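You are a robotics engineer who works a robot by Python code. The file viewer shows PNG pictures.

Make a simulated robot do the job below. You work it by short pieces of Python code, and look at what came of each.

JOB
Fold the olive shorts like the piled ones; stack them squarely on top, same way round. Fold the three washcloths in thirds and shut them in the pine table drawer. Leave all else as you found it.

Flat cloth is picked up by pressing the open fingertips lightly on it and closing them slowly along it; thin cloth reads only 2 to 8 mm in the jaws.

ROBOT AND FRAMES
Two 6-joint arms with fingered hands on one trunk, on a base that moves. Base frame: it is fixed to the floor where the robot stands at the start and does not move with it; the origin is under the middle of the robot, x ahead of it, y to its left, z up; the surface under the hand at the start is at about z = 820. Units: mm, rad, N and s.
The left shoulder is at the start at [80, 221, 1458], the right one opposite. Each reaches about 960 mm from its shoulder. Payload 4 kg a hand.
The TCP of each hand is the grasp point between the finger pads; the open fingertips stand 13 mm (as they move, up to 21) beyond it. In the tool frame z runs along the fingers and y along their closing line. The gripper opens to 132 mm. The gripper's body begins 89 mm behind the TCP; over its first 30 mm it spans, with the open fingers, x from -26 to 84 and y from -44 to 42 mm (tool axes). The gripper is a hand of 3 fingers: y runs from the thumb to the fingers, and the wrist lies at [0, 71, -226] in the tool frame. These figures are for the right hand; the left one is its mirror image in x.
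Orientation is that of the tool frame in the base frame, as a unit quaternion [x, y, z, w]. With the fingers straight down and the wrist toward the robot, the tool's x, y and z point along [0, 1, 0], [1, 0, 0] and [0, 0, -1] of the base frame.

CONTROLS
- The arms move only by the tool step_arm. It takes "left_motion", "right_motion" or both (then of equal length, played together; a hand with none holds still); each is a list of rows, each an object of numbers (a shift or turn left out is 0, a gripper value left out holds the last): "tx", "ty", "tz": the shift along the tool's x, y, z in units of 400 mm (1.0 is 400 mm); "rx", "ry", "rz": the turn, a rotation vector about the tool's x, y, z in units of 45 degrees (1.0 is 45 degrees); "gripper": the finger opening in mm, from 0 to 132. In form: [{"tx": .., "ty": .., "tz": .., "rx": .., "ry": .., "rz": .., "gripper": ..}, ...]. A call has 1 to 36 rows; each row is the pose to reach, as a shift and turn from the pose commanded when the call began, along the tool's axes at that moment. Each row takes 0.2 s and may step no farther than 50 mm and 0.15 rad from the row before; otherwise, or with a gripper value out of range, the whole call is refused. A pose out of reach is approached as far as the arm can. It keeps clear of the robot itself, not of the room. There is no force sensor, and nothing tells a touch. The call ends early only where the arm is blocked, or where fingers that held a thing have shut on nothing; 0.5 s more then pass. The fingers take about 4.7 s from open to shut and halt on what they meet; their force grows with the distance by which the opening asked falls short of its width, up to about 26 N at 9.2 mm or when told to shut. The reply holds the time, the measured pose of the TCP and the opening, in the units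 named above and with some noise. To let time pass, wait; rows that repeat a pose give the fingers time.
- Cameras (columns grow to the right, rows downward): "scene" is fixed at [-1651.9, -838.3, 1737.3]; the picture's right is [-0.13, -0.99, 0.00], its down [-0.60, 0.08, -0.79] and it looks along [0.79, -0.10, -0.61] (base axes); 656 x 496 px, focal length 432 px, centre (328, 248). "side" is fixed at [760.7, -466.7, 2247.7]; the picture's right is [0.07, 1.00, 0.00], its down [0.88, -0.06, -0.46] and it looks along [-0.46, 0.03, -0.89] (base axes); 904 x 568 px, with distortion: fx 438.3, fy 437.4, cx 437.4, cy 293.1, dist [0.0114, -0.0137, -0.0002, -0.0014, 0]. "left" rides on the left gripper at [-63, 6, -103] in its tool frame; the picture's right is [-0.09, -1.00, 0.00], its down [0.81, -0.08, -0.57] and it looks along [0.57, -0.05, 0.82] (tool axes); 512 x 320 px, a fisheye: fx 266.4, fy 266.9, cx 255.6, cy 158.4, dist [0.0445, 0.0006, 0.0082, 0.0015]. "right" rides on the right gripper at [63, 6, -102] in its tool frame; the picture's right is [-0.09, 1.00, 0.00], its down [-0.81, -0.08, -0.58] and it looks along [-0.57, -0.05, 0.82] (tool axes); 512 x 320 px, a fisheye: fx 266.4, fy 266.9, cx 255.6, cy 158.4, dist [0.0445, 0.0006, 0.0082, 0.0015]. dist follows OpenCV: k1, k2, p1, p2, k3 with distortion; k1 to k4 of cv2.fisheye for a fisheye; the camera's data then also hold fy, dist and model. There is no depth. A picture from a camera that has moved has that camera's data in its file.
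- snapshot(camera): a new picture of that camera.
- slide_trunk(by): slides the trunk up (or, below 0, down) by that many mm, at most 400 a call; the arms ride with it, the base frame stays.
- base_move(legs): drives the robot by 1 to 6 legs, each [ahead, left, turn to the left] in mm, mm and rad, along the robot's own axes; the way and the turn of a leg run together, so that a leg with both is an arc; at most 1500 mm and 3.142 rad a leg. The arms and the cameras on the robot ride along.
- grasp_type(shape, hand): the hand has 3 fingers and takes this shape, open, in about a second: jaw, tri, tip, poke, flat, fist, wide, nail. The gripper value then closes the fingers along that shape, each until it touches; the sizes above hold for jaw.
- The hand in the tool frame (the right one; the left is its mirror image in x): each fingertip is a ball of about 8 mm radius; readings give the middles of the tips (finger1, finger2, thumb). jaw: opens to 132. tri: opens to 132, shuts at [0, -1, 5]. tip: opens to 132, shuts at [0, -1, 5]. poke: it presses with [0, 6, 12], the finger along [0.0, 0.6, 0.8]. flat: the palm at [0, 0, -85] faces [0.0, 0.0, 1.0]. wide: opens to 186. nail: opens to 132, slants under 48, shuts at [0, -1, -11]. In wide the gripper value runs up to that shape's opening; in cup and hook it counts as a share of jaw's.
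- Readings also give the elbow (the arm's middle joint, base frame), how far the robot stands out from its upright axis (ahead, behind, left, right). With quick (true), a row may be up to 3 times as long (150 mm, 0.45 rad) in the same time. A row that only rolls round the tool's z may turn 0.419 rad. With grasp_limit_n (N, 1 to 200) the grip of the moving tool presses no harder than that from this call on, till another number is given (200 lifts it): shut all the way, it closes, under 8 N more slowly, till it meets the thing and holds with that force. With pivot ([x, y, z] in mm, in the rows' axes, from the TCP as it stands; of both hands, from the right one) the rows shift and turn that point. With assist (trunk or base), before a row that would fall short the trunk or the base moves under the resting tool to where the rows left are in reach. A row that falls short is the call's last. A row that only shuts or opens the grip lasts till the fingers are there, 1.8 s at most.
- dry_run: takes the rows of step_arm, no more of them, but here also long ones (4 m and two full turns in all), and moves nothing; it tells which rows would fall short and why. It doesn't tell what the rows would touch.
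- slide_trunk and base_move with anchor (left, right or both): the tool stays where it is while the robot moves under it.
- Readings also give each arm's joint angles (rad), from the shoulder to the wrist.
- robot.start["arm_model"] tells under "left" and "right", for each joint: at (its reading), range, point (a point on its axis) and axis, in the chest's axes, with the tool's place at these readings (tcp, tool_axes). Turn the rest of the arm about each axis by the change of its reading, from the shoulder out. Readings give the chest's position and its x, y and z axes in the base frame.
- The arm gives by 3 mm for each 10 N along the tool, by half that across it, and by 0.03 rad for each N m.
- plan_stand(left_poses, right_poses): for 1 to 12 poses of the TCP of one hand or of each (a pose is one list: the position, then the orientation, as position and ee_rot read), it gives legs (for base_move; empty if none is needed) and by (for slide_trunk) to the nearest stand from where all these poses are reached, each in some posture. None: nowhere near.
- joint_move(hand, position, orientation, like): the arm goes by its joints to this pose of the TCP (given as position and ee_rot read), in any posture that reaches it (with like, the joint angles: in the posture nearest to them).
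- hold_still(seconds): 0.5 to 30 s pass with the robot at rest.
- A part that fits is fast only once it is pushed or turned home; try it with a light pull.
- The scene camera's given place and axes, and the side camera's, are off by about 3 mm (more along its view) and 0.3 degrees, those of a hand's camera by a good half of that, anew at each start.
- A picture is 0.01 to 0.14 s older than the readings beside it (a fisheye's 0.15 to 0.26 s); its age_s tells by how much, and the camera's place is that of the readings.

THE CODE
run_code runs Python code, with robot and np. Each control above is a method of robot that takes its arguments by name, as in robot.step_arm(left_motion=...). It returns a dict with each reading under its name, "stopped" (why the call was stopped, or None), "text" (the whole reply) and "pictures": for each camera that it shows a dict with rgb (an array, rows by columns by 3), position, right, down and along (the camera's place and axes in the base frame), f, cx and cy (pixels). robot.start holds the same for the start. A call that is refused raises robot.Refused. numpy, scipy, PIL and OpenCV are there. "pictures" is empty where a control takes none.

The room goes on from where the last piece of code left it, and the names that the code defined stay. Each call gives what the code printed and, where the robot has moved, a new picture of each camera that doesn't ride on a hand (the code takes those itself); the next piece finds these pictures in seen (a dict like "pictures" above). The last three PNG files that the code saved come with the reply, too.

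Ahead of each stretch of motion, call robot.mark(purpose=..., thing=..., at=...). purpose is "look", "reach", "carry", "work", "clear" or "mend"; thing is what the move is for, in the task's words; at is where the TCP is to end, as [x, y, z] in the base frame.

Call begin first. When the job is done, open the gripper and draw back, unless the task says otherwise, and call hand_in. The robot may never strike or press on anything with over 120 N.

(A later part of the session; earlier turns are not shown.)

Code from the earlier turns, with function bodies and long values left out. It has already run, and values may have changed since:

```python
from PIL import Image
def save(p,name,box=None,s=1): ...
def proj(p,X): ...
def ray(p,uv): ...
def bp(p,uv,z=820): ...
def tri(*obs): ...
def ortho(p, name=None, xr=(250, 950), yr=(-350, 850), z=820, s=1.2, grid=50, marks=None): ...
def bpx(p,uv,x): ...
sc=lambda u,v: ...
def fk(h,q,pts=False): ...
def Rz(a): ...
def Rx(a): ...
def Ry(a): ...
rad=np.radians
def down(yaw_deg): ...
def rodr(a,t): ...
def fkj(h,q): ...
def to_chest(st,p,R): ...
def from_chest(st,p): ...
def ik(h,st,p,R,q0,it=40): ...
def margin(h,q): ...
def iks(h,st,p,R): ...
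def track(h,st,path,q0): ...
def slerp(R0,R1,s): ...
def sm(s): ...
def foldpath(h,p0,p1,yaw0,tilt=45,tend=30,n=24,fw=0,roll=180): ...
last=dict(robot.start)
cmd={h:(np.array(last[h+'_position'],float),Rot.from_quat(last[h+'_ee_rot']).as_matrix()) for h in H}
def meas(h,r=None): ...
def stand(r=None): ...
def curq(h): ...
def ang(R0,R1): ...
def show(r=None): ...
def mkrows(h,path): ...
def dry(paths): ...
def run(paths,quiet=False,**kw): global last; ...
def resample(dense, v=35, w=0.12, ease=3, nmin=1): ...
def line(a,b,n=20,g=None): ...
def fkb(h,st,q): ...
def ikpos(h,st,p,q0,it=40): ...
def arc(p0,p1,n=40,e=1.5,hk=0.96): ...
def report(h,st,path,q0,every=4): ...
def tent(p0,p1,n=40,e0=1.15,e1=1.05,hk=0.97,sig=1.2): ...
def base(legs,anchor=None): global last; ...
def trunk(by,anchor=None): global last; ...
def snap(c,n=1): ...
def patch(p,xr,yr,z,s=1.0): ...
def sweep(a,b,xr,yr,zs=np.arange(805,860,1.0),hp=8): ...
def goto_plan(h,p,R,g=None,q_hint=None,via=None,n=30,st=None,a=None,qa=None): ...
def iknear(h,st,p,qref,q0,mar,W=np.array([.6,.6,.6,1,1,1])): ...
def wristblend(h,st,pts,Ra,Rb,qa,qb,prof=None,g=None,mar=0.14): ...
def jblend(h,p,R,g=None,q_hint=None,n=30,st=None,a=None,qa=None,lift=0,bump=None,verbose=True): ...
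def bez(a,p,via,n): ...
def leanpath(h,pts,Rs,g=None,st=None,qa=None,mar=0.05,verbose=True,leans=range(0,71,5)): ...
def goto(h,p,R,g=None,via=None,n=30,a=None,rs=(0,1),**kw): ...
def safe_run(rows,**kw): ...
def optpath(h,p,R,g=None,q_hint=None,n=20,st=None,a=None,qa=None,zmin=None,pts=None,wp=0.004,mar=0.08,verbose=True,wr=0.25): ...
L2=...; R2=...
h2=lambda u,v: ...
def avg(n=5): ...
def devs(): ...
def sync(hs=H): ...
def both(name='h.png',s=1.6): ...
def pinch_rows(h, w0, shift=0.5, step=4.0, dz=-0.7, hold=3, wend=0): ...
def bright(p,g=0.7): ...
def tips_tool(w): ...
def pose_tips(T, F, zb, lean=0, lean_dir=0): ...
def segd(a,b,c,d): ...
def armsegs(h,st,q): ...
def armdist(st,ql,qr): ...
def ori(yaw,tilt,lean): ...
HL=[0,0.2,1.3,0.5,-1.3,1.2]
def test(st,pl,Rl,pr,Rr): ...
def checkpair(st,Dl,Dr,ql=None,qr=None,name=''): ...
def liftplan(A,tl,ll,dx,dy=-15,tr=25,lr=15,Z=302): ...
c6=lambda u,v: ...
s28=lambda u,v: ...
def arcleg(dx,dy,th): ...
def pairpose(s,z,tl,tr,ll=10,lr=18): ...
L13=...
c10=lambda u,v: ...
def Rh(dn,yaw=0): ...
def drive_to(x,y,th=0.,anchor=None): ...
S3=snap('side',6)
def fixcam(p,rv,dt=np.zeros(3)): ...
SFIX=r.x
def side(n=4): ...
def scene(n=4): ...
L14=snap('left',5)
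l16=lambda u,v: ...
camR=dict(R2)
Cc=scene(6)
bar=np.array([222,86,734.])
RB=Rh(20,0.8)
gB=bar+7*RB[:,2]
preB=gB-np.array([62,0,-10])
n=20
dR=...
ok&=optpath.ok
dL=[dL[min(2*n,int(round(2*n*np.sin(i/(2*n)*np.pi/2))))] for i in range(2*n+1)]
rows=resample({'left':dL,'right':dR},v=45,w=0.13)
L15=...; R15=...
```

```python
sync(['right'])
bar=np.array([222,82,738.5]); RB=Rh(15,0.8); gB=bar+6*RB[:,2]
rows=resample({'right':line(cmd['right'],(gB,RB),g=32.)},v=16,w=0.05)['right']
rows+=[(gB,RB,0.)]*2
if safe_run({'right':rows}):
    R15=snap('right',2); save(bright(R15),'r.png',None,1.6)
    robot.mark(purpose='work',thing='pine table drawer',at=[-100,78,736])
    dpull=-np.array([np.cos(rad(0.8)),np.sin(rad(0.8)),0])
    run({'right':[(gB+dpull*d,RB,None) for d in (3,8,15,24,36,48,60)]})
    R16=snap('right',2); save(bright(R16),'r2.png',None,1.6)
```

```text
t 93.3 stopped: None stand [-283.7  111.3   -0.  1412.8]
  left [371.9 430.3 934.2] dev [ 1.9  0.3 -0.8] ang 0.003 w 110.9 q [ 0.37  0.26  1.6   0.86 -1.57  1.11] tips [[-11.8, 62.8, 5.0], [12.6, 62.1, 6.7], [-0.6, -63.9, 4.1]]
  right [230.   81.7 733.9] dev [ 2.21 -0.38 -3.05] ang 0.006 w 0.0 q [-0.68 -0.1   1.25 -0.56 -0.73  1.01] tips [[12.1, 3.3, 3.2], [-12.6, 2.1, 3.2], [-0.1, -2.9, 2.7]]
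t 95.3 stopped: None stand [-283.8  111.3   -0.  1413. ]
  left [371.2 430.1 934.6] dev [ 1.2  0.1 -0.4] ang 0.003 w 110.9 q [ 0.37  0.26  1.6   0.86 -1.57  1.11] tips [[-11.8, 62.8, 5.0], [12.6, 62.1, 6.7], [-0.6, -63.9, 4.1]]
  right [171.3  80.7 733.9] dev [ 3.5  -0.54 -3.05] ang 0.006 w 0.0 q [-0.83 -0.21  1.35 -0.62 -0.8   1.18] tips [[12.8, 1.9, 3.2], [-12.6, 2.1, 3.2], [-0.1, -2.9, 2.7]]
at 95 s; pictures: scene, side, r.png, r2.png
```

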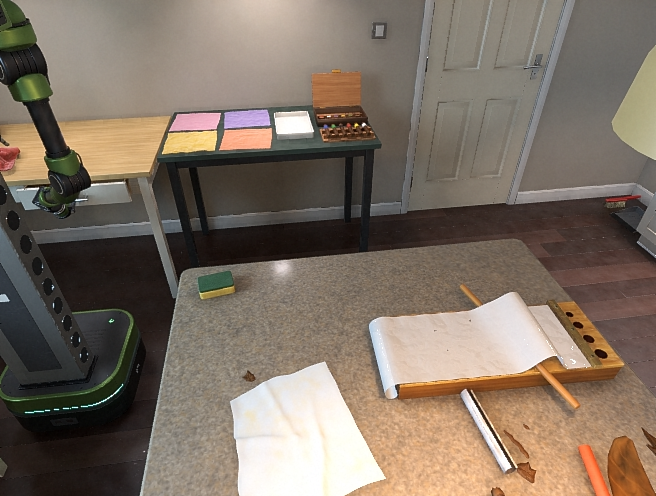

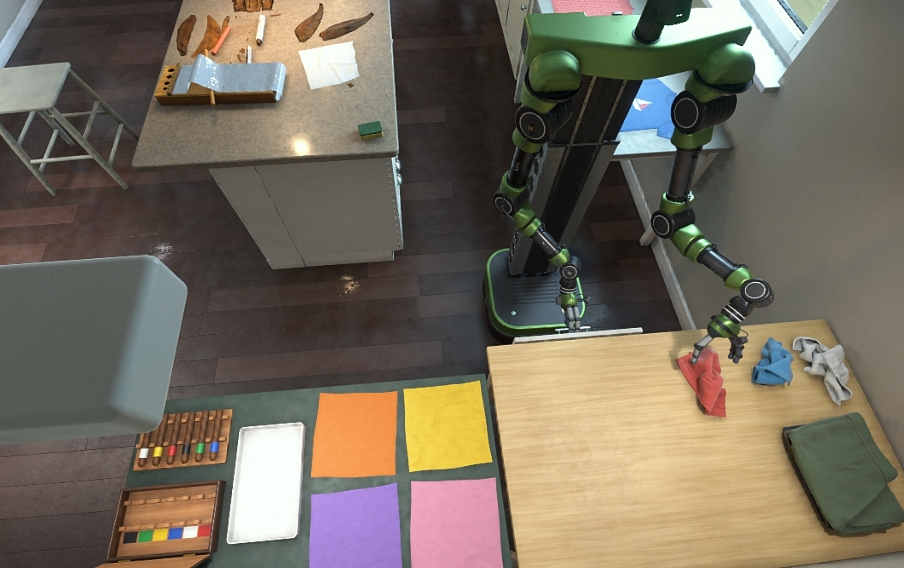

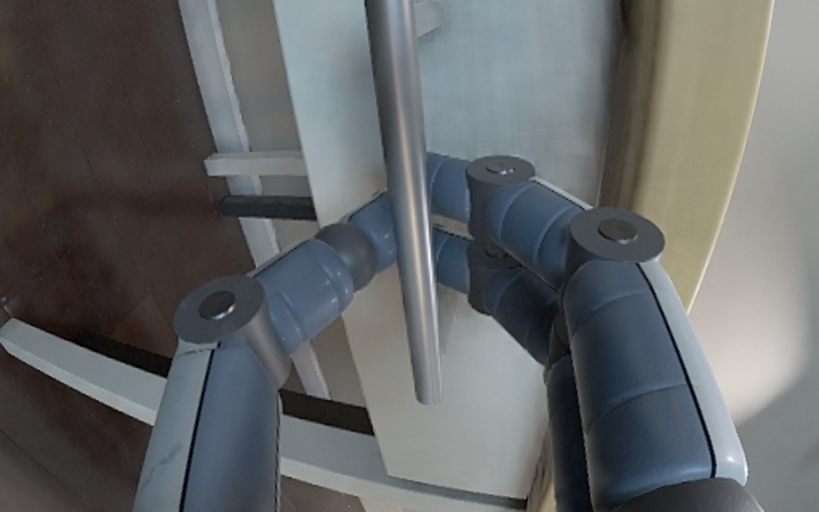

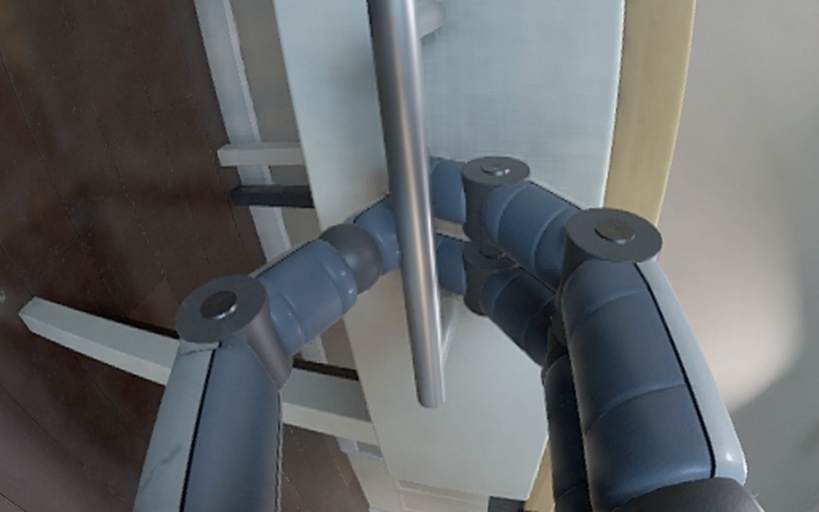

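```python
bar=np.array([222,82,736.])
def pullpose(d):
    R=Rh(15+17*sm((d-60)/200),0.8); return (bar+dpull*d+6*R[:,2],R,None)
rows=resample({'right':[pullpose(d) for d in np.linspace(60,230,20)]},v=18,w=0.05)
if safe_run(rows):
    S=side(3); save(bright(S),'s.png',(470,230,700,370),5); L16=snap('left',2); save(bright(L16),'l.png',None,2)
```

```text
t 98.1 stopped: None stand [-283.8  111.3   -0.  1413. ]
  left [371.2 429.8 934.7] dev [ 1.2 -0.2 -0.3] ang 0.003 w 110.9 q [ 0.37  0.26  1.6   0.86 -1.57  1.11] tips [[-11.8, 62.8, 5.0], [12.6, 62.1, 6.7], [-0.6, -63.9, 4.1]]
  right [  0.3  78.1 730.5] dev [ 3.13 -0.76 -2.41] ang 0.004 w 0.0 q [-1.34 -0.43  1.66 -0.35 -1.18  1.45] tips [[11.9, 3.4, 2.1], [-12.6, 2.1, 3.2], [0.5, -2.2, 2.1]]
at 98 s; pictures: scene, side, s.png, l.png
```

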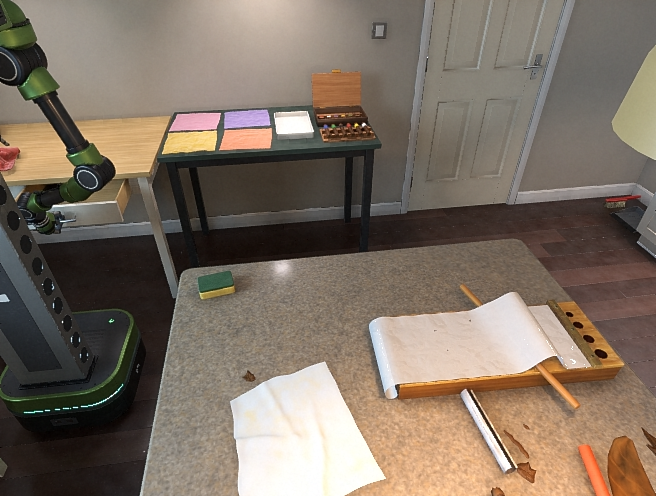

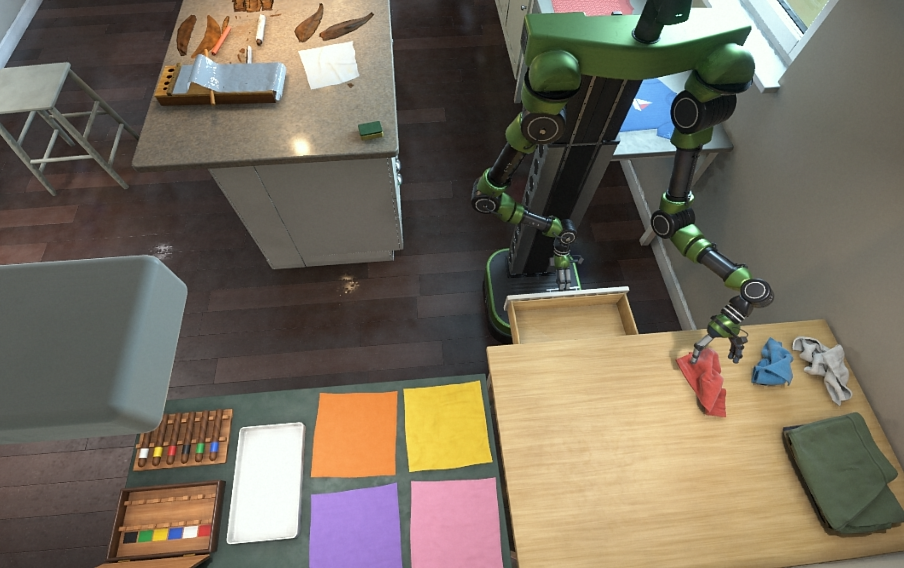

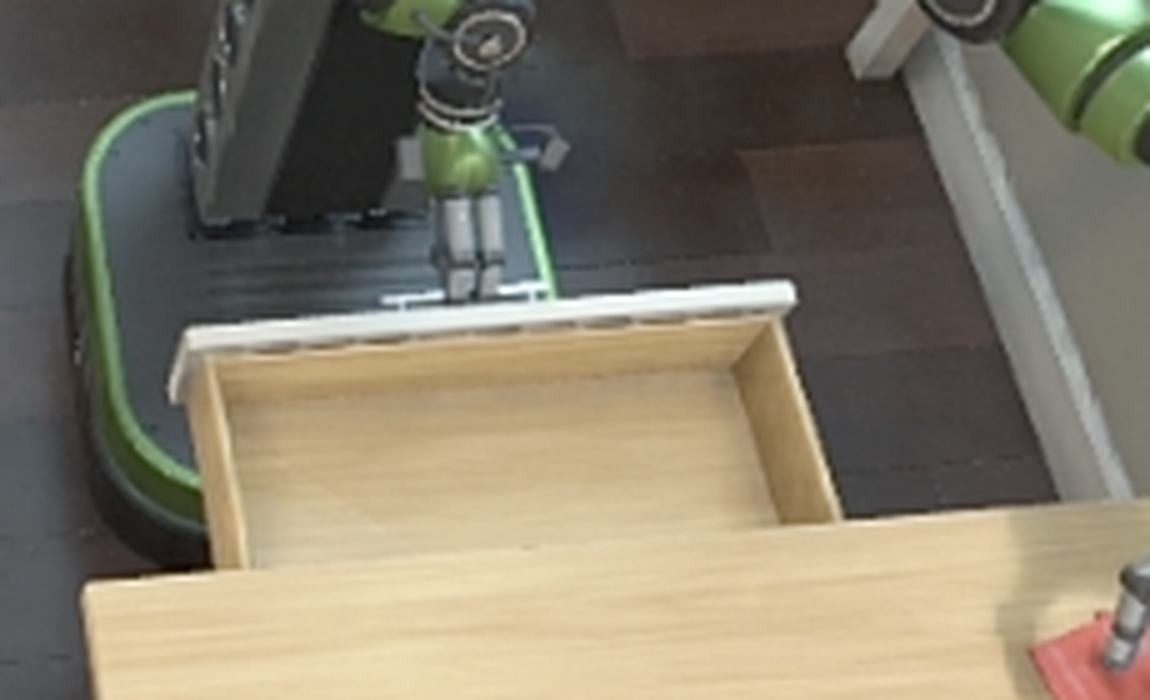

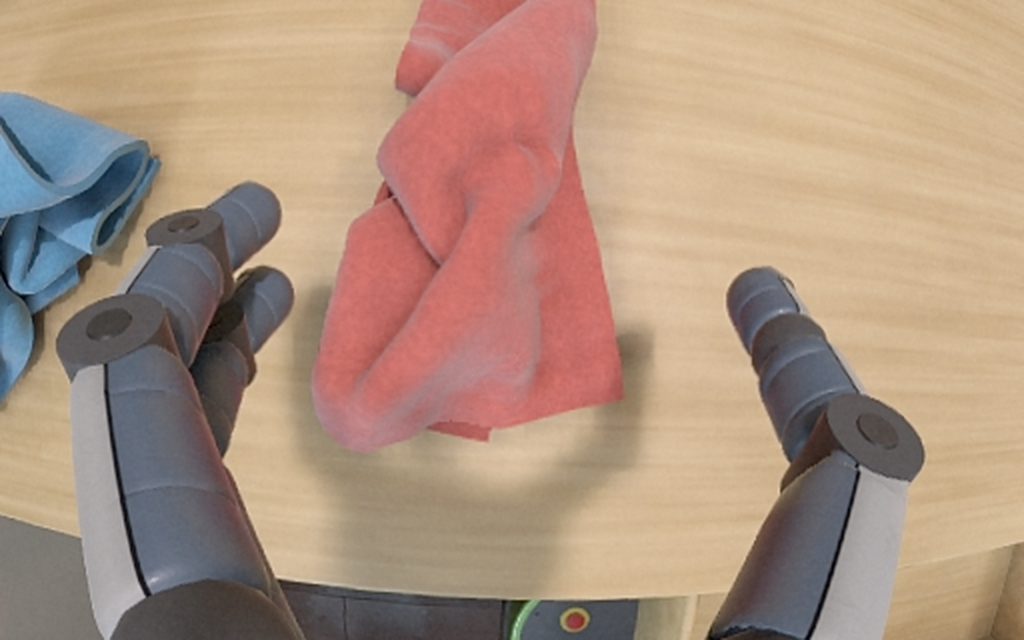

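```python
d=230
for d1 in (275,305,335):
    ds=np.linspace(d,d1,6 if d1==275 else 4)[1:]
    if not safe_run({'right':[pullpose(x) for x in ds]},quiet=True): break
    dev=meas('right')[0]-cmd['right'][0]; print(d1,dev,last['right_width'],curq('right')); d=d1
    if dev[0]>7: break
S=side(3); save(bright(S),'s.png',(470,210,700,370),5)
```

```text
275 [ 3.29 -0.93 -2.52] 0.0 [-1.56 -0.44  1.68 -0.34 -1.25  1.66]
305 [ 3.48 -1.01 -2.62] 0.0 [-1.72 -0.44  1.67 -0.33 -1.3   1.81]
NOT RUN: right hand would fall short: row 3 (row 3: joint 1 at its end (1 is at the shoulder); short by 4.0 mm and 0.0 rad; the last pose is in reach with the trunk moved by 150.0 mm; with assist the robot looks for a place from which the rows are in reach)
right fingertips at the last pose, as now bent (base frame): [[-104.0, 90.0, 733.0], [-104.0, 66.0, 732.0], [-107.0, 78.0, 729.0]]
at 101 s; pictures: scene, side, s.png
```

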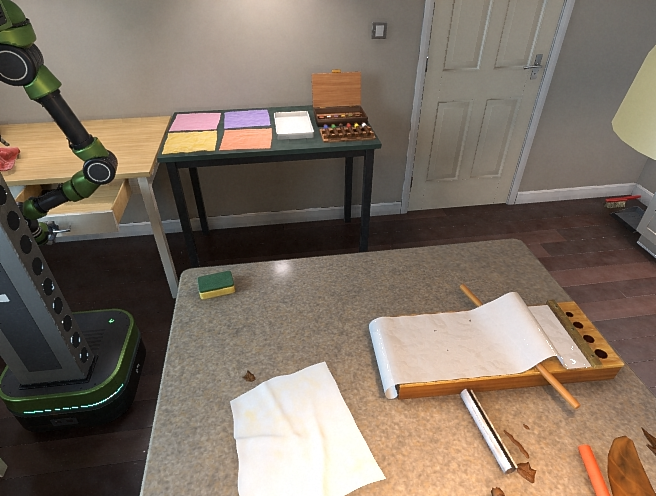

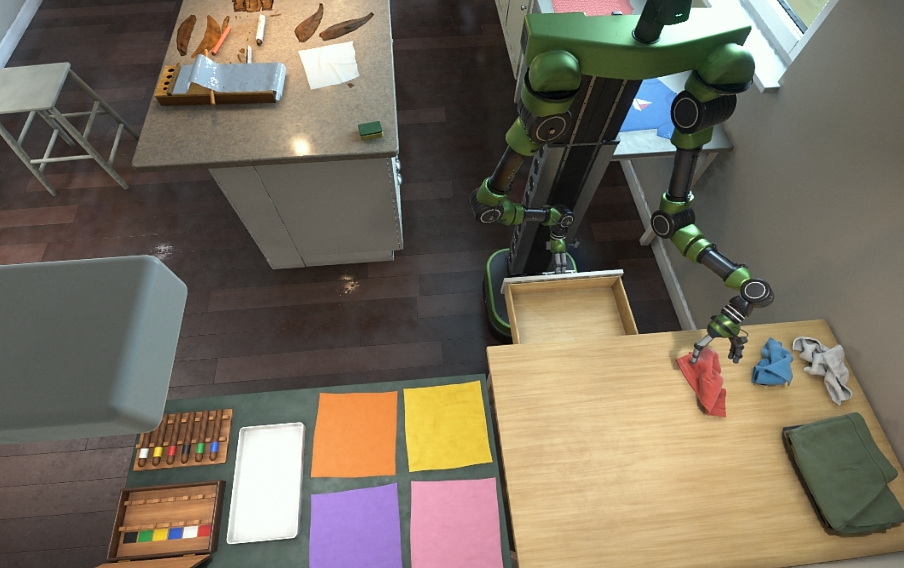

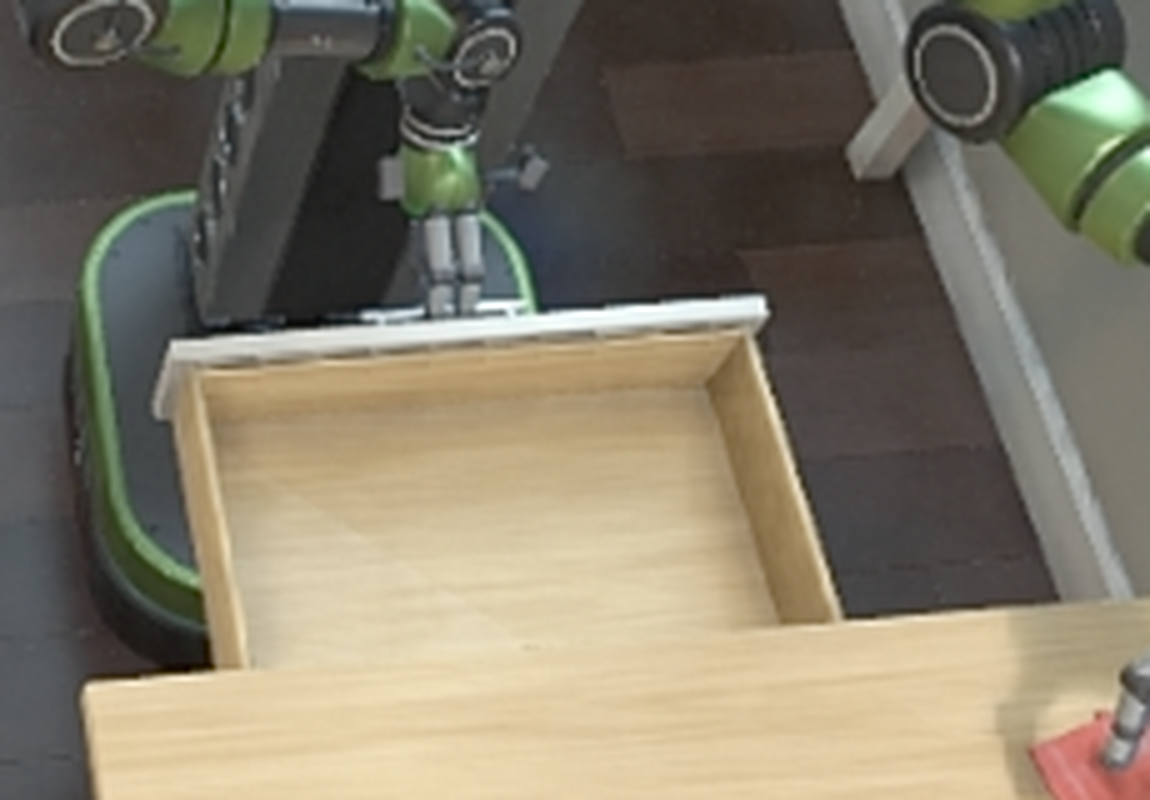

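```python
def o2(h,tilt,lean,out=True,yaw=0):
    sg=1 if h=='right' else -1
    return Ry(-rad(lean))@Rx(sg*rad(tilt))@down((-90 if out else 90)*sg+yaw)
def t2(st,x,z,tilt,lean,yc=130,hw=122,out=True):
    global HL
    r=[]; q={}
    for h,sg in (('left',1),('right',-1)):
        q[h],e=ik(h,st,[x,yc+sg*hw,z],o2(h,tilt,lean,out),[0,0,1.5,0.6 if out else -0.6,-1.4,1.3 if out else -1.3],80); r.append(margin(h,q[h]).min() if e<4e-3 else -e)
    return '%.2f/%.2f(%d)'%(r[0],r[1],armdist(st,q['left'],q['right']))
for st in [(-170,200,0,1413),(-170,200,0,1480),(-200,200,0,1450),(-230,200,0,1450),(-200,200,0,1500)]:
    print(st,'hang230',t2(st,230,1100,25,40),'hang300',t2(st,300,1110,25,40),'hang380',t2(st,380,1130,25,40),'near',t2(st,290,836,0,30),'far v',t2(st,480,845,0,0),'far 15',t2(st,480,845,0,15),'dr30',t2(st,40,722,0,0,82,105),'dr220',t2(st,215,722,0,30,82,105))
a=ortho(bright(L15,0.85),None,xr=(270,560),yr=(320,560),s=3,z=828,grid=25); b=ortho(bright(fixcam(S3,SFIX[:3],SFIX[3:]),0.85),None,xr=(270,560),yr=(320,560),s=3,z=828,grid=25)
Image.fromarray(np.hstack([np.array(a),np.array(b)])).save('o.png')
save(bright(L2,0.8),'l2.png',(340,0,512,230),4); save(bright(L13,0.8),'l13.png',(250,200,400,320),6)
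```

```text
(-170, 200, 0, 1413) hang230 -0.04/0.02(244) hang300 0.13/0.10(243) hang380 0.33/0.16(244) near 0.64/0.61(244) far v 0.56/0.39(244) far 15 0.70/0.52(244) dr30 0.72/0.33(209) dr220 0.86/0.74(210)
(-170, 200, 0, 1480) hang230 0.12/0.05(243) hang300 0.26/0.14(243) hang380 0.43/0.21(244) near 0.85/0.79(243) far v 0.60/0.58(244) far 15 0.87/0.68(244) dr30 0.79/0.48(209) dr220 0.94/0.83(210)
(-200, 200, 0, 1450) hang230 0.12/0.08(243) hang300 0.28/0.15(243) hang380 0.47/0.21(243) near 0.82/0.74(243) far v 0.48/0.57(244) far 15 0.83/0.65(244) dr30 0.80/0.43(210) dr220 0.96/0.84(210)
(-230, 200, 0, 1450) hang230 0.19/0.12(243) hang300 0.36/0.18(243) hang380 0.48/0.24(244) near 0.89/0.74(243) far v -0.08/-0.06(247) far 15 0.73/0.71(244) dr30 0.86/0.45(209) dr220 1.02/0.86(210)
(-200, 200, 0, 1500) hang230 0.23/0.11(243) hang300 0.38/0.19(243) hang380 0.53/0.25(244) near 0.99/0.84(243) far v -0.08/-0.06(249) far 15 0.67/0.73(244) dr30 0.87/0.55(210) dr220 1.04/0.93(209)
at 101 s; pictures: o.png, l2.png, l13.png
```

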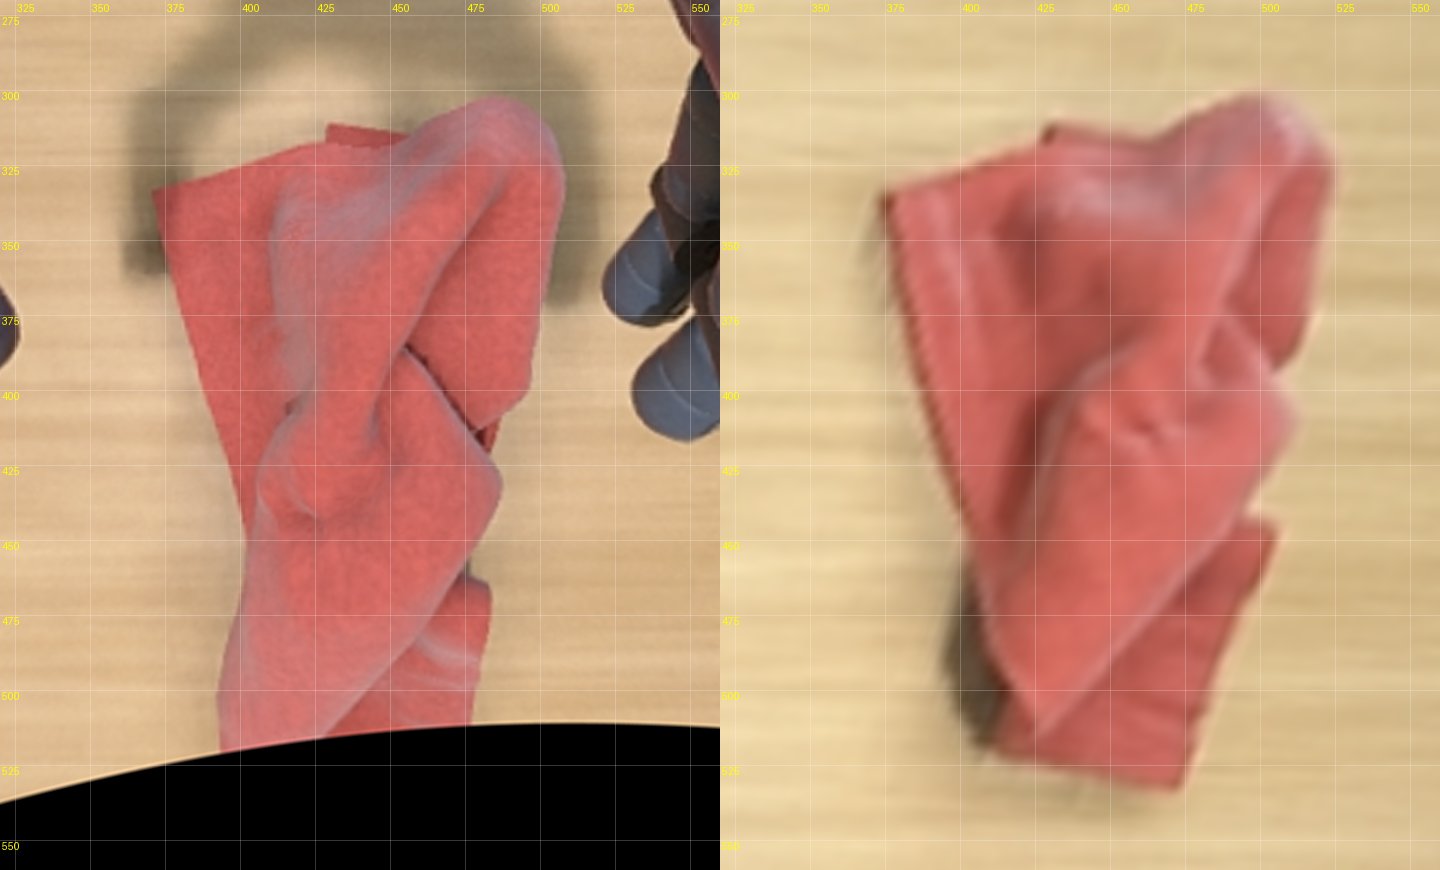

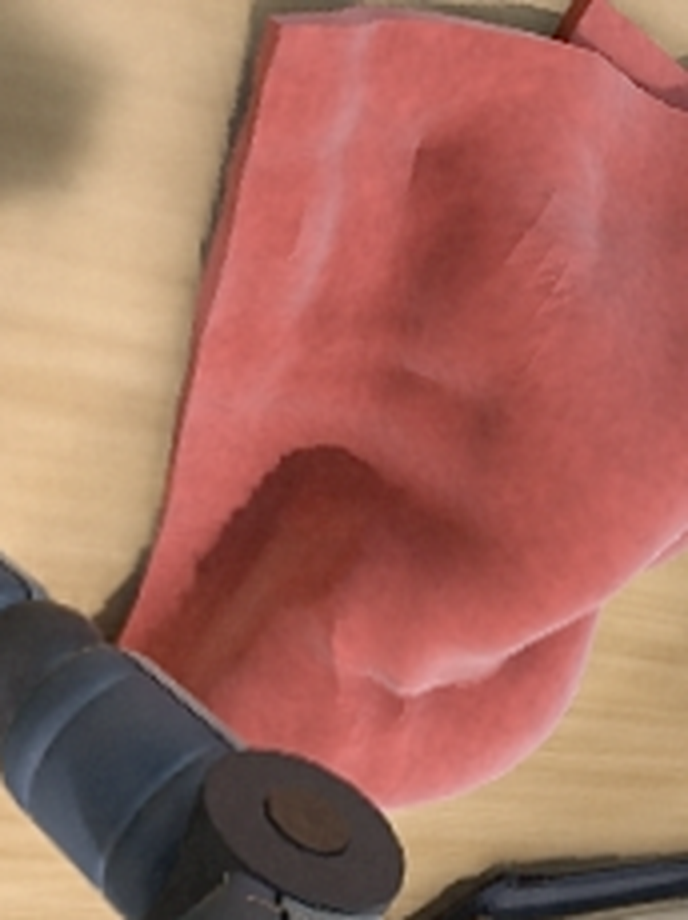

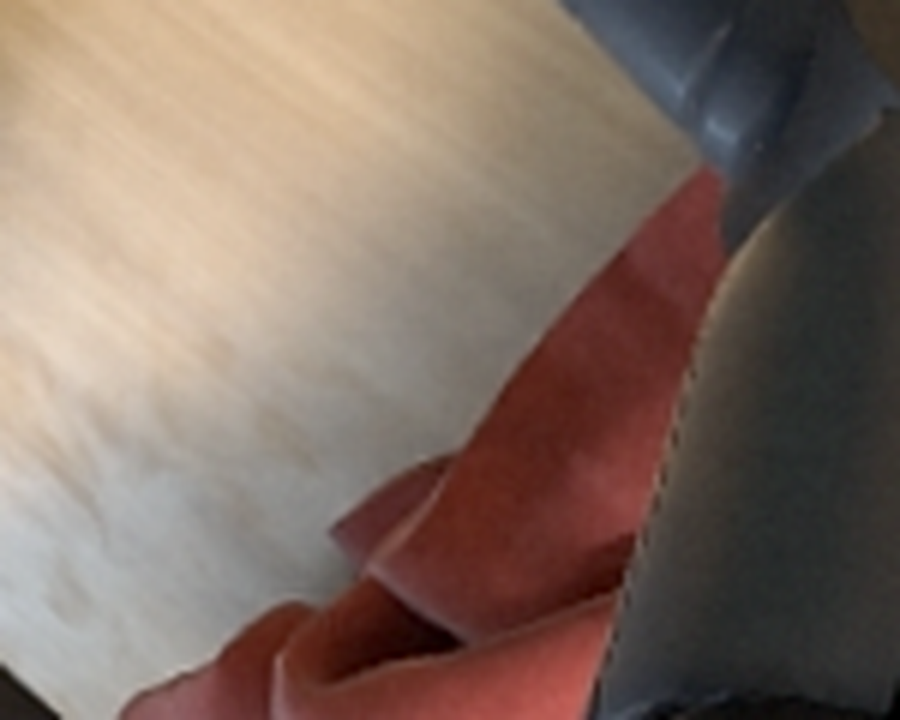

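```python
p,R=cmd['right']; p=p+np.array([2,0,-1.5])
r1=[(p,R,34.)]+[(p-R[:,2]*d,R,34.) for d in (6,14,24)]
a=r1[-1]; qa,_=ik('right',stand(),a[0],a[1],curq('right')); print(qa)
tR=np.array([235,262,905.]); RR=Ry(-rad(15))@down(-125); n=20
dR=optpath('right',tR,RR,g=36.,q_hint=[-0.8,0.3,1.3,0.5,-1.3,2.3],n=n,a=a,qa=qa,pts=bez(a[0],tR,[[-100,85,900],[-40,130,930]],n),wp=0.03,zmin=730); ok=optpath.ok
dL=goto('left',[432,395,905],ori(80,0,25),g=36.,n=2*n); ok&=leanpath.ok
checkpair(stand(),dL,dR)
for w in dR[::3]:
    t=tips_tool(36)@w[1].T+w[0]; print(w[0].round(),w[1][:,2],'thumb',t[2].round(),'f',t[0].round())
r2=resample({'left':dL,'right':dR},v=42,w=0.13); print(len(r2['left']))
rows={'right':r1+r2['right'],'left':[(cmd['left'][0],cmd['left'][1],None)]*4+r2['left']}
print(dry(rows))
```

```text
[-1.84 -0.44  1.73 -0.31 -1.38  1.9 ]
right goal err 0.000 path err 0.001 q [-0.75  0.23  1.62  0.01 -0.98  2.85] margins [0.03 0.71 0.4  2.56 0.48 0.15] min z 744 dev 10
left lean 0 err 0.000 q [ 0.24  0.52  1.19  0.73 -1.61  1.07] margins [1.51 1.43 0.99 2.01 0.4  1.89] OK
 errL 0.000 errR 0.001 marL [1.5  1.41 0.97 2.   0.4  1.89] marR [0.03 0.71 0.4  2.56 0.48 0.15] dist 186
[-96.  78. 744.] [ 0.85  0.01 -0.53] thumb [-107.   77.  719.] f [-78.  90. 763.]
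[-93.  82. 774.] [ 0.83 -0.08 -0.56] thumb [-105.   86.  749.] f [-73.  90. 793.]
[-90.  86. 802.] [ 0.79 -0.16 -0.59] thumb [-101.   93.  778.] f [-68.  89. 821.]
[-84.  91. 827.] [ 0.74 -0.23 -0.63] thumb [-94. 102. 805.] f [-62.  88. 846.]
[-76.  97. 850.] [ 0.68 -0.29 -0.67] thumb [-84. 112. 829.] f [-54.  90. 867.]
[-64. 106. 868.] [ 0.62 -0.32 -0.72] thumb [-70. 123. 849.] f [-43.  93. 884.]
[-48. 116. 883.] [ 0.55 -0.35 -0.76] thumb [-52. 136. 865.] f [-29.  99. 897.]
[-27. 128. 894.] [ 0.49 -0.35 -0.8 ] thumb [-28. 150. 878.] f [-11. 108. 906.]
[ -0. 144. 902.] [ 0.44 -0.34 -0.84] thumb [  1. 167. 889.] f [ 13. 120. 912.]
[ 32. 162. 906.] [ 0.39 -0.31 -0.87] thumb [ 36. 186. 895.] f [ 41. 135. 914.]
[ 70. 182. 907.] [ 0.34 -0.26 -0.9 ] thumb [ 77. 207. 899.] f [ 76. 154. 912.]
[114. 206. 906.] [ 0.31 -0.2  -0.93] thumb [124. 230. 900.] f [117. 177. 908.]
[163. 231. 904.] [ 0.28 -0.12 -0.95] thumb [176. 254. 901.] f [163. 202. 903.]
[217. 255. 904.] [ 0.26 -0.03 -0.96] thumb [232. 277. 903.] f [214. 226. 899.]
21
every row is in reach
left fingertips at the last pose, as now bent (base frame): [[455.0, 455.0, 910.0], [434.0, 458.0, 899.0], [424.0, 332.0, 897.0]]
right fingertips at the last pose, as now bent (base frame): [[244.0, 252.0, 904.0], [225.0, 267.0, 899.0], [237.0, 263.0, 904.0]]
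at 101 s; pictures: scene, side
```

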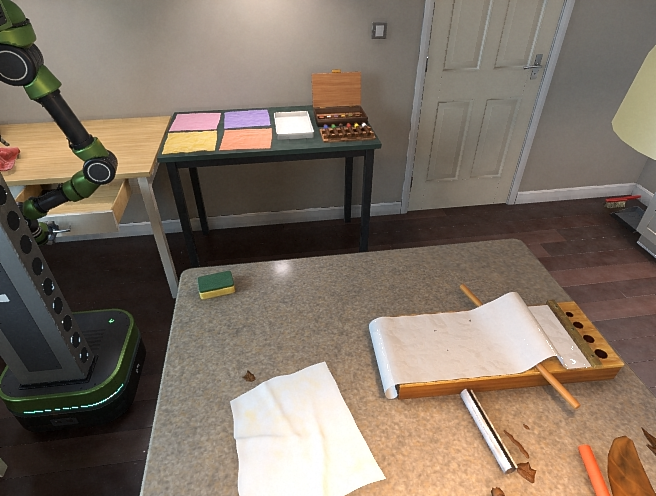

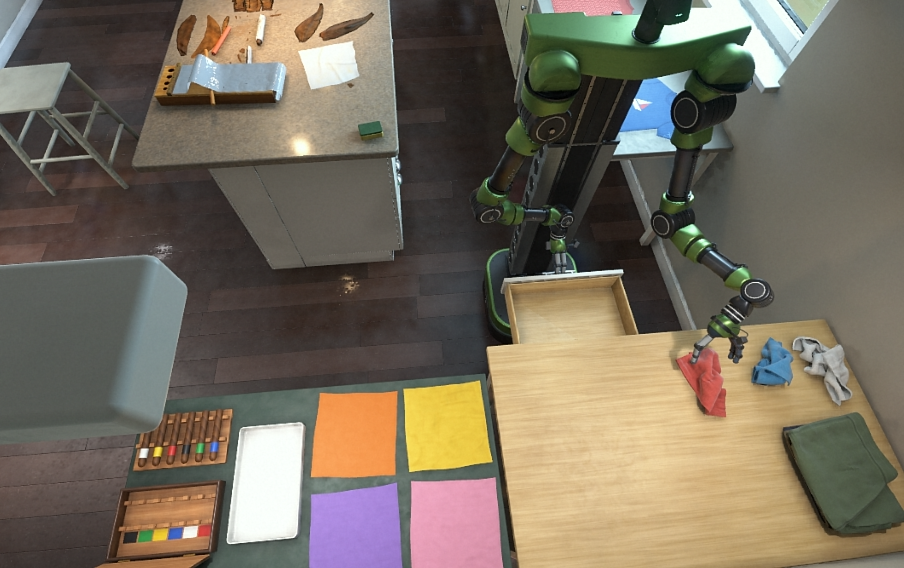

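```python
RR=Ry(-rad(15))@down(-112)
dR=optpath('right',tR,RR,g=36.,q_hint=[-0.8,0.3,1.3,0.5,-1.3,2.3],n=n,a=a,qa=qa,pts=bez(a[0],tR,[[-100,85,900],[-40,130,930]],n),wp=0.03,zmin=730)
dL=goto('left',[432,395,912],ori(80,0,25),g=36.,n=2*n)
r2=resample({'left':dL,'right':dR},v=42,w=0.13)
rows={'right':r1+r2['right'],'left':[(cmd['left'][0],cmd['left'][1],None)]*4+r2['left']}
if optpath.ok and 'every row' in dry(rows):
    robot.mark(purpose='clear',thing='pine table drawer',at=a[0].round().tolist())
    run({'right':r1},quiet=True)
    robot.mark(purpose='reach',thing='red washcloth',at=[345,385,835])
    run(r2)
    L17=snap('left',3)
    trunk(50); drive_to(-185,200,0.)
    L18,R18=snap('left',4),snap('right',4); save(np.hstack([bright(L18,.85)['rgb'],bright(R18,.85)['rgb']]),'h.png',None,1.6); save(bright(L17,.85),'l.png',None,2)
    a_=ortho(bright(R18,0.85),None,xr=(270,590),yr=(320,560),s=3,z=825,grid=25); b_=ortho(bright(L18,0.85),None,xr=(270,590),yr=(320,560),s=3,z=825,grid=25)
    Image.fromarray(np.hstack([np.array(a_),np.array(b_)])).save('o.png')
```

```text
right goal err 0.000 path err 0.001 q [-0.72  0.24  1.61  0.19 -1.05  2.56] margins [0.03 0.71 0.39 2.56 0.45 0.44] min z 744 dev 10
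left lean 0 err 0.000 q [ 0.24  0.52  1.2   0.73 -1.62  1.08] margins [1.51 1.43 0.99 2.01 0.38 1.89] OK
t 106.6 stopped: None stand [-283.8  111.3   -0.  1413. ]
  left [432.2 395.5 911.9] dev [ 0.2  0.5 -0.1] ang 0.007 w 35.8 q [ 0.24  0.52  1.22  0.74 -1.61  1.08] tips [[-12.4, 25.5, 4.2], [11.8, 26.4, 5.1], [-0.3, -26.1, 4.0]]
  right [235.5 261.7 905.3] dev [ 0.5 -0.3  0.3] ang 0.005 w 34.4 q [-0.72  0.24  1.61  0.19 -1.05  2.56] tips [[11.3, 26.2, 5.9], [-11.3, 26.0, 5.6], [0.9, -26.8, 3.8]]
t 107.7 stopped: None stand [-283.8  111.3   -0.  1463.3]
  left [432.4 395.8 960.5] dev [0. 0. 0.] ang 0.0 w 35.8 q [ 0.24  0.52  1.21  0.74 -1.61  1.08] tips [[-12.4, 25.5, 4.2], [11.8, 26.4, 5.1], [-0.3, -26.1, 4.0]]
  right [235.4 261.8 954. ] dev [0. 0. 0.] ang 0.0 w 34.4 q [-0.72  0.24  1.61  0.19 -1.04  2.56] tips [[11.3, 26.2, 5.9], [-11.3, 26.0, 5.6], [0.9, -26.8, 3.8]]
t 110.0 stopped: None stand [-184.4  203.    -0.  1463.2]
  left [528.2 486.9 962. ] dev [0. 0. 0.] ang 0.0 w 35.8 q [ 0.24  0.52  1.21  0.73 -1.61  1.08] tips [[-12.4, 25.5, 4.2], [11.8, 26.4, 5.1], [-0.3, -26.1, 4.0]]
  right [331.2 352.8 955.1] dev [0. 0. 0.] ang 0.0 w 34.4 q [-0.72  0.24  1.61  0.19 -1.04  2.56] tips [[11.3, 26.2, 5.9], [-11.3, 26.0, 5.6], [0.9, -26.8, 3.8]]
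at 110 s; pictures: scene, side, h.png, l.png, o.png
```

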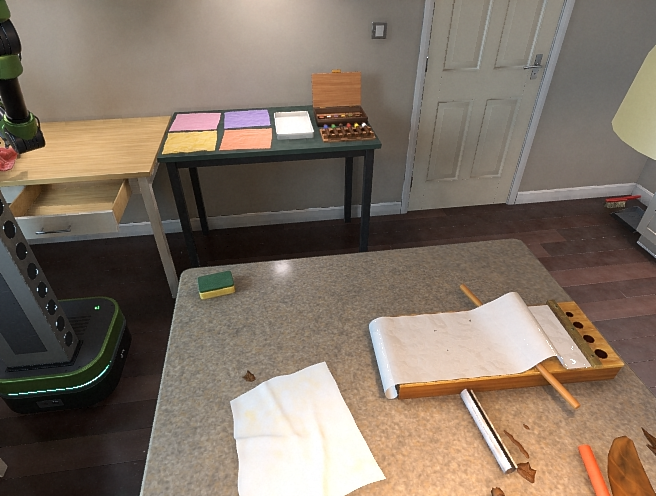

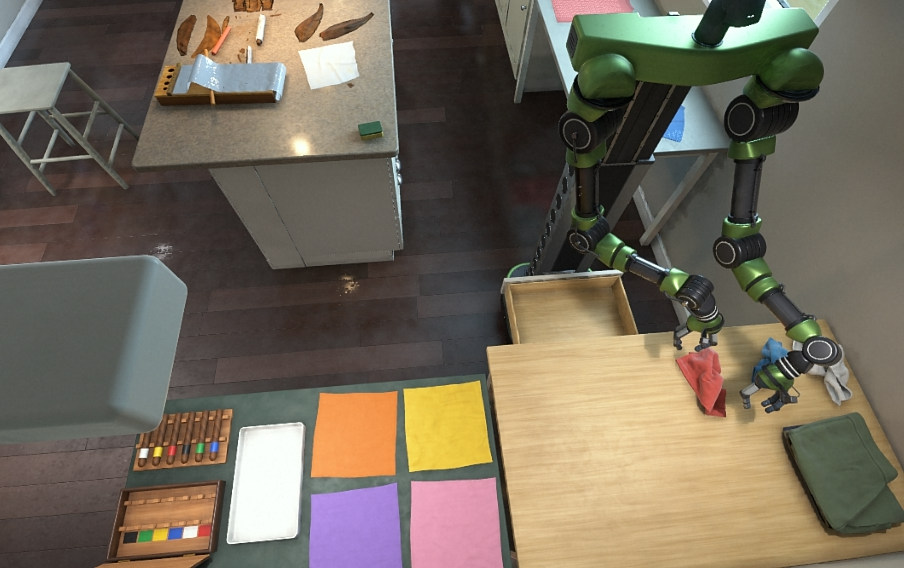

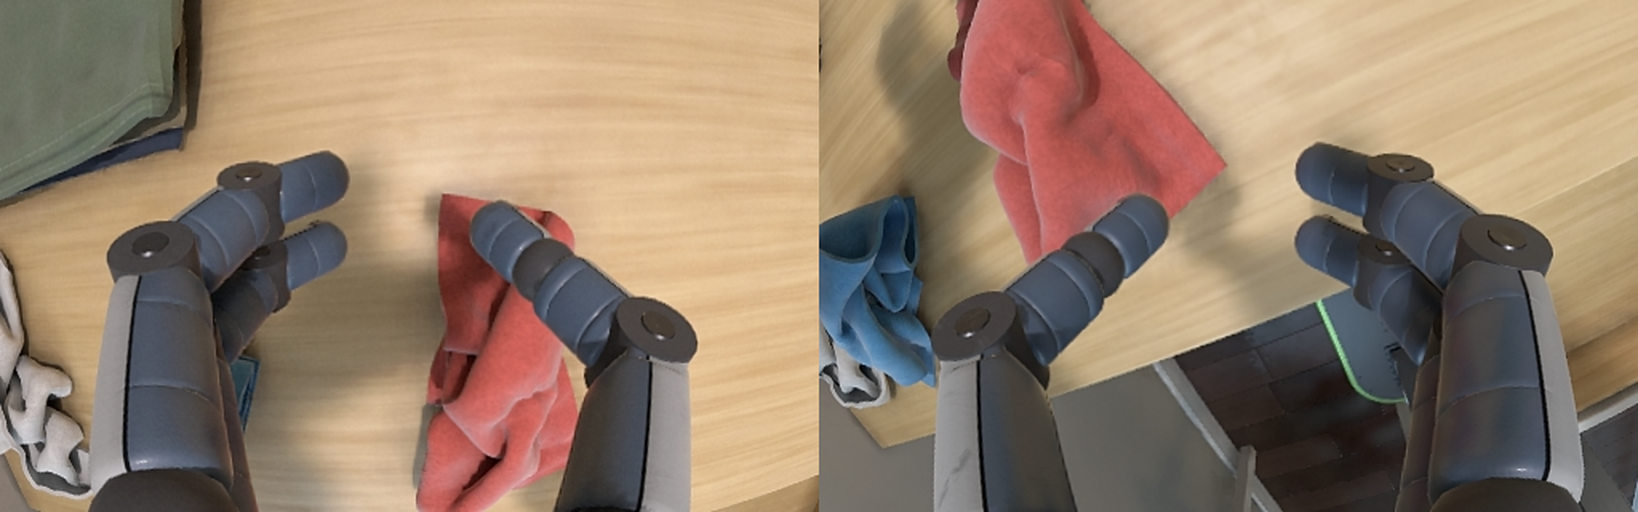

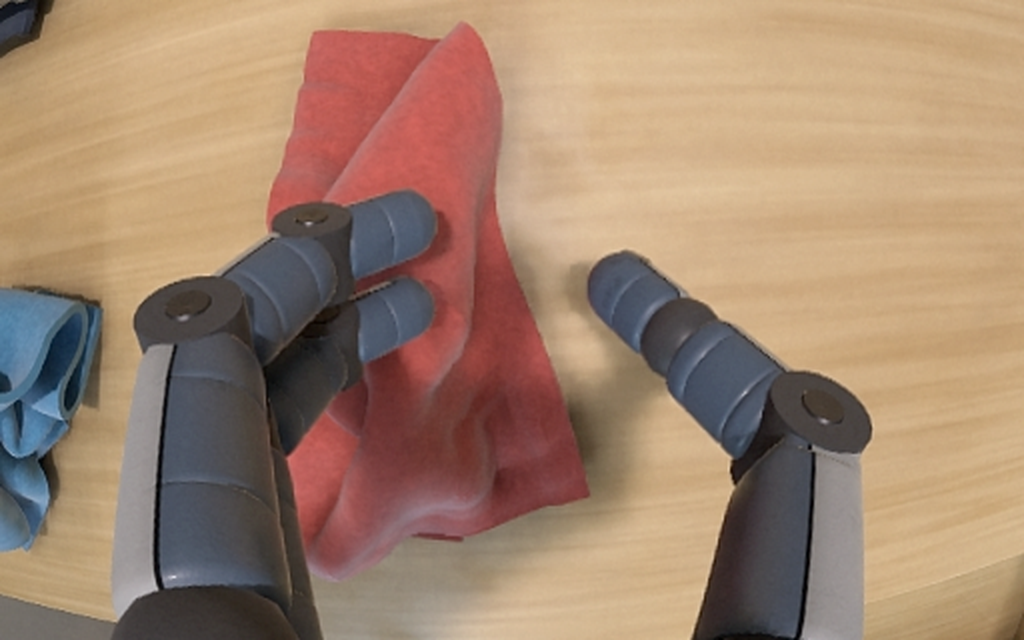

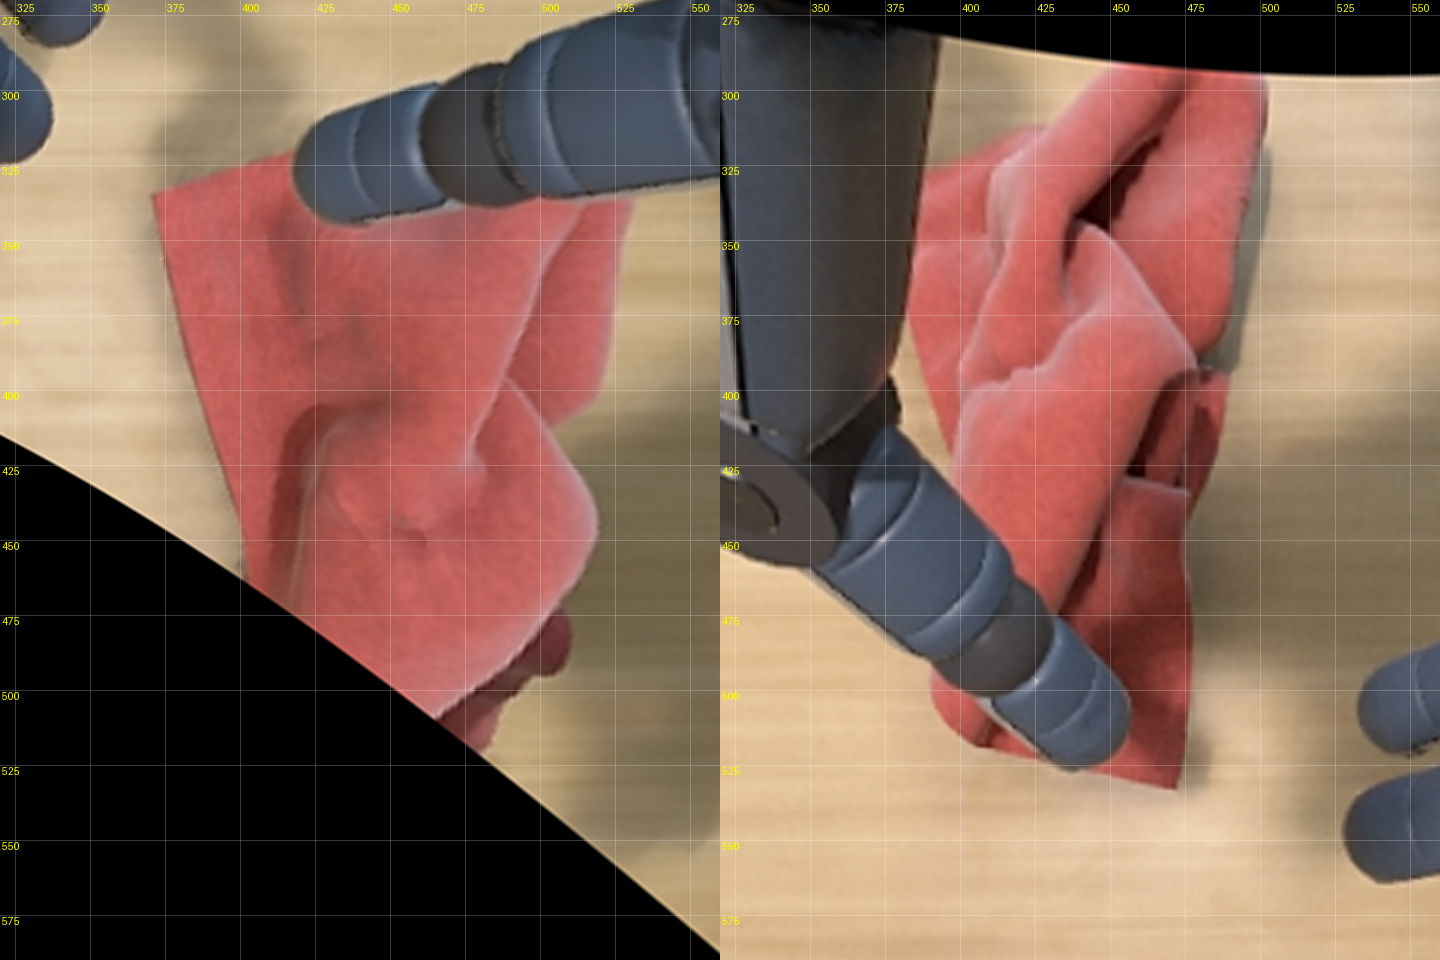

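```python
pr=pose_tips((347,419),(349,378),821.3,8); pl=pose_tips((521,433),(503,472),821.3,10,lean_dir=20)
print(pr[0],pr[2],pl[0],pl[2])
D={}
for h,t in (('left',pl),('right',pr)):
    D[h]=goto(h,t[0],t[1],g=float(t[2]),via=[t[0][0],t[0][1]+(6 if h=='left' else -4),930],rs=(0,0.7))
_,_,ok=checkpair(stand(),D['left'],D['right'])
rows=resample(D,v=20,w=0.08)
if ok and safe_run(rows): L19,R19=both()
```

```text
[347.44 398.55 834.69] 24.548751503547585 [511.42 452.11 834.87] 26.45346318982906
left lean 0 err 0.001 q [ 0.11  0.54  0.84  0.61 -1.11  1.62] margins [1.64 1.63 0.87 2.15 0.43 1.28] OK
right lean 0 err 0.001 q [-0.71  0.53  0.87  0.51 -0.96  1.98] margins [1.15 1.42 0.9  2.37 0.88 0.51] OK
 errL 0.001 errR 0.001 marL [1.62 1.62 0.81 2.13 0.38 1.28] marR [1.14 1.39 0.83 2.35 0.88 0.44] dist 128
t 113.2 stopped: None stand [-184.4  203.    -0.  1463.4]
  left [512.5 452.3 837.4] dev [1.08 0.19 2.53] ang 0.006 w 25.8 q [ 0.11  0.56  0.82  0.62 -1.09  1.61] tips [[-11.6, 21.8, 5.0], [12.3, 20.8, 4.9], [-0.8, -21.4, 3.8]]
  right [348.4 399.9 837.5] dev [0.96 1.35 2.81] ang 0.005 w 24.6 q [-0.7   0.54  0.86  0.51 -0.95  1.96] tips [[12.3, 20.2, 4.5], [-11.6, 19.8, 5.6], [-0.1, -20.9, 3.0]]
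at 113 s; pictures: scene, side, h.png
```

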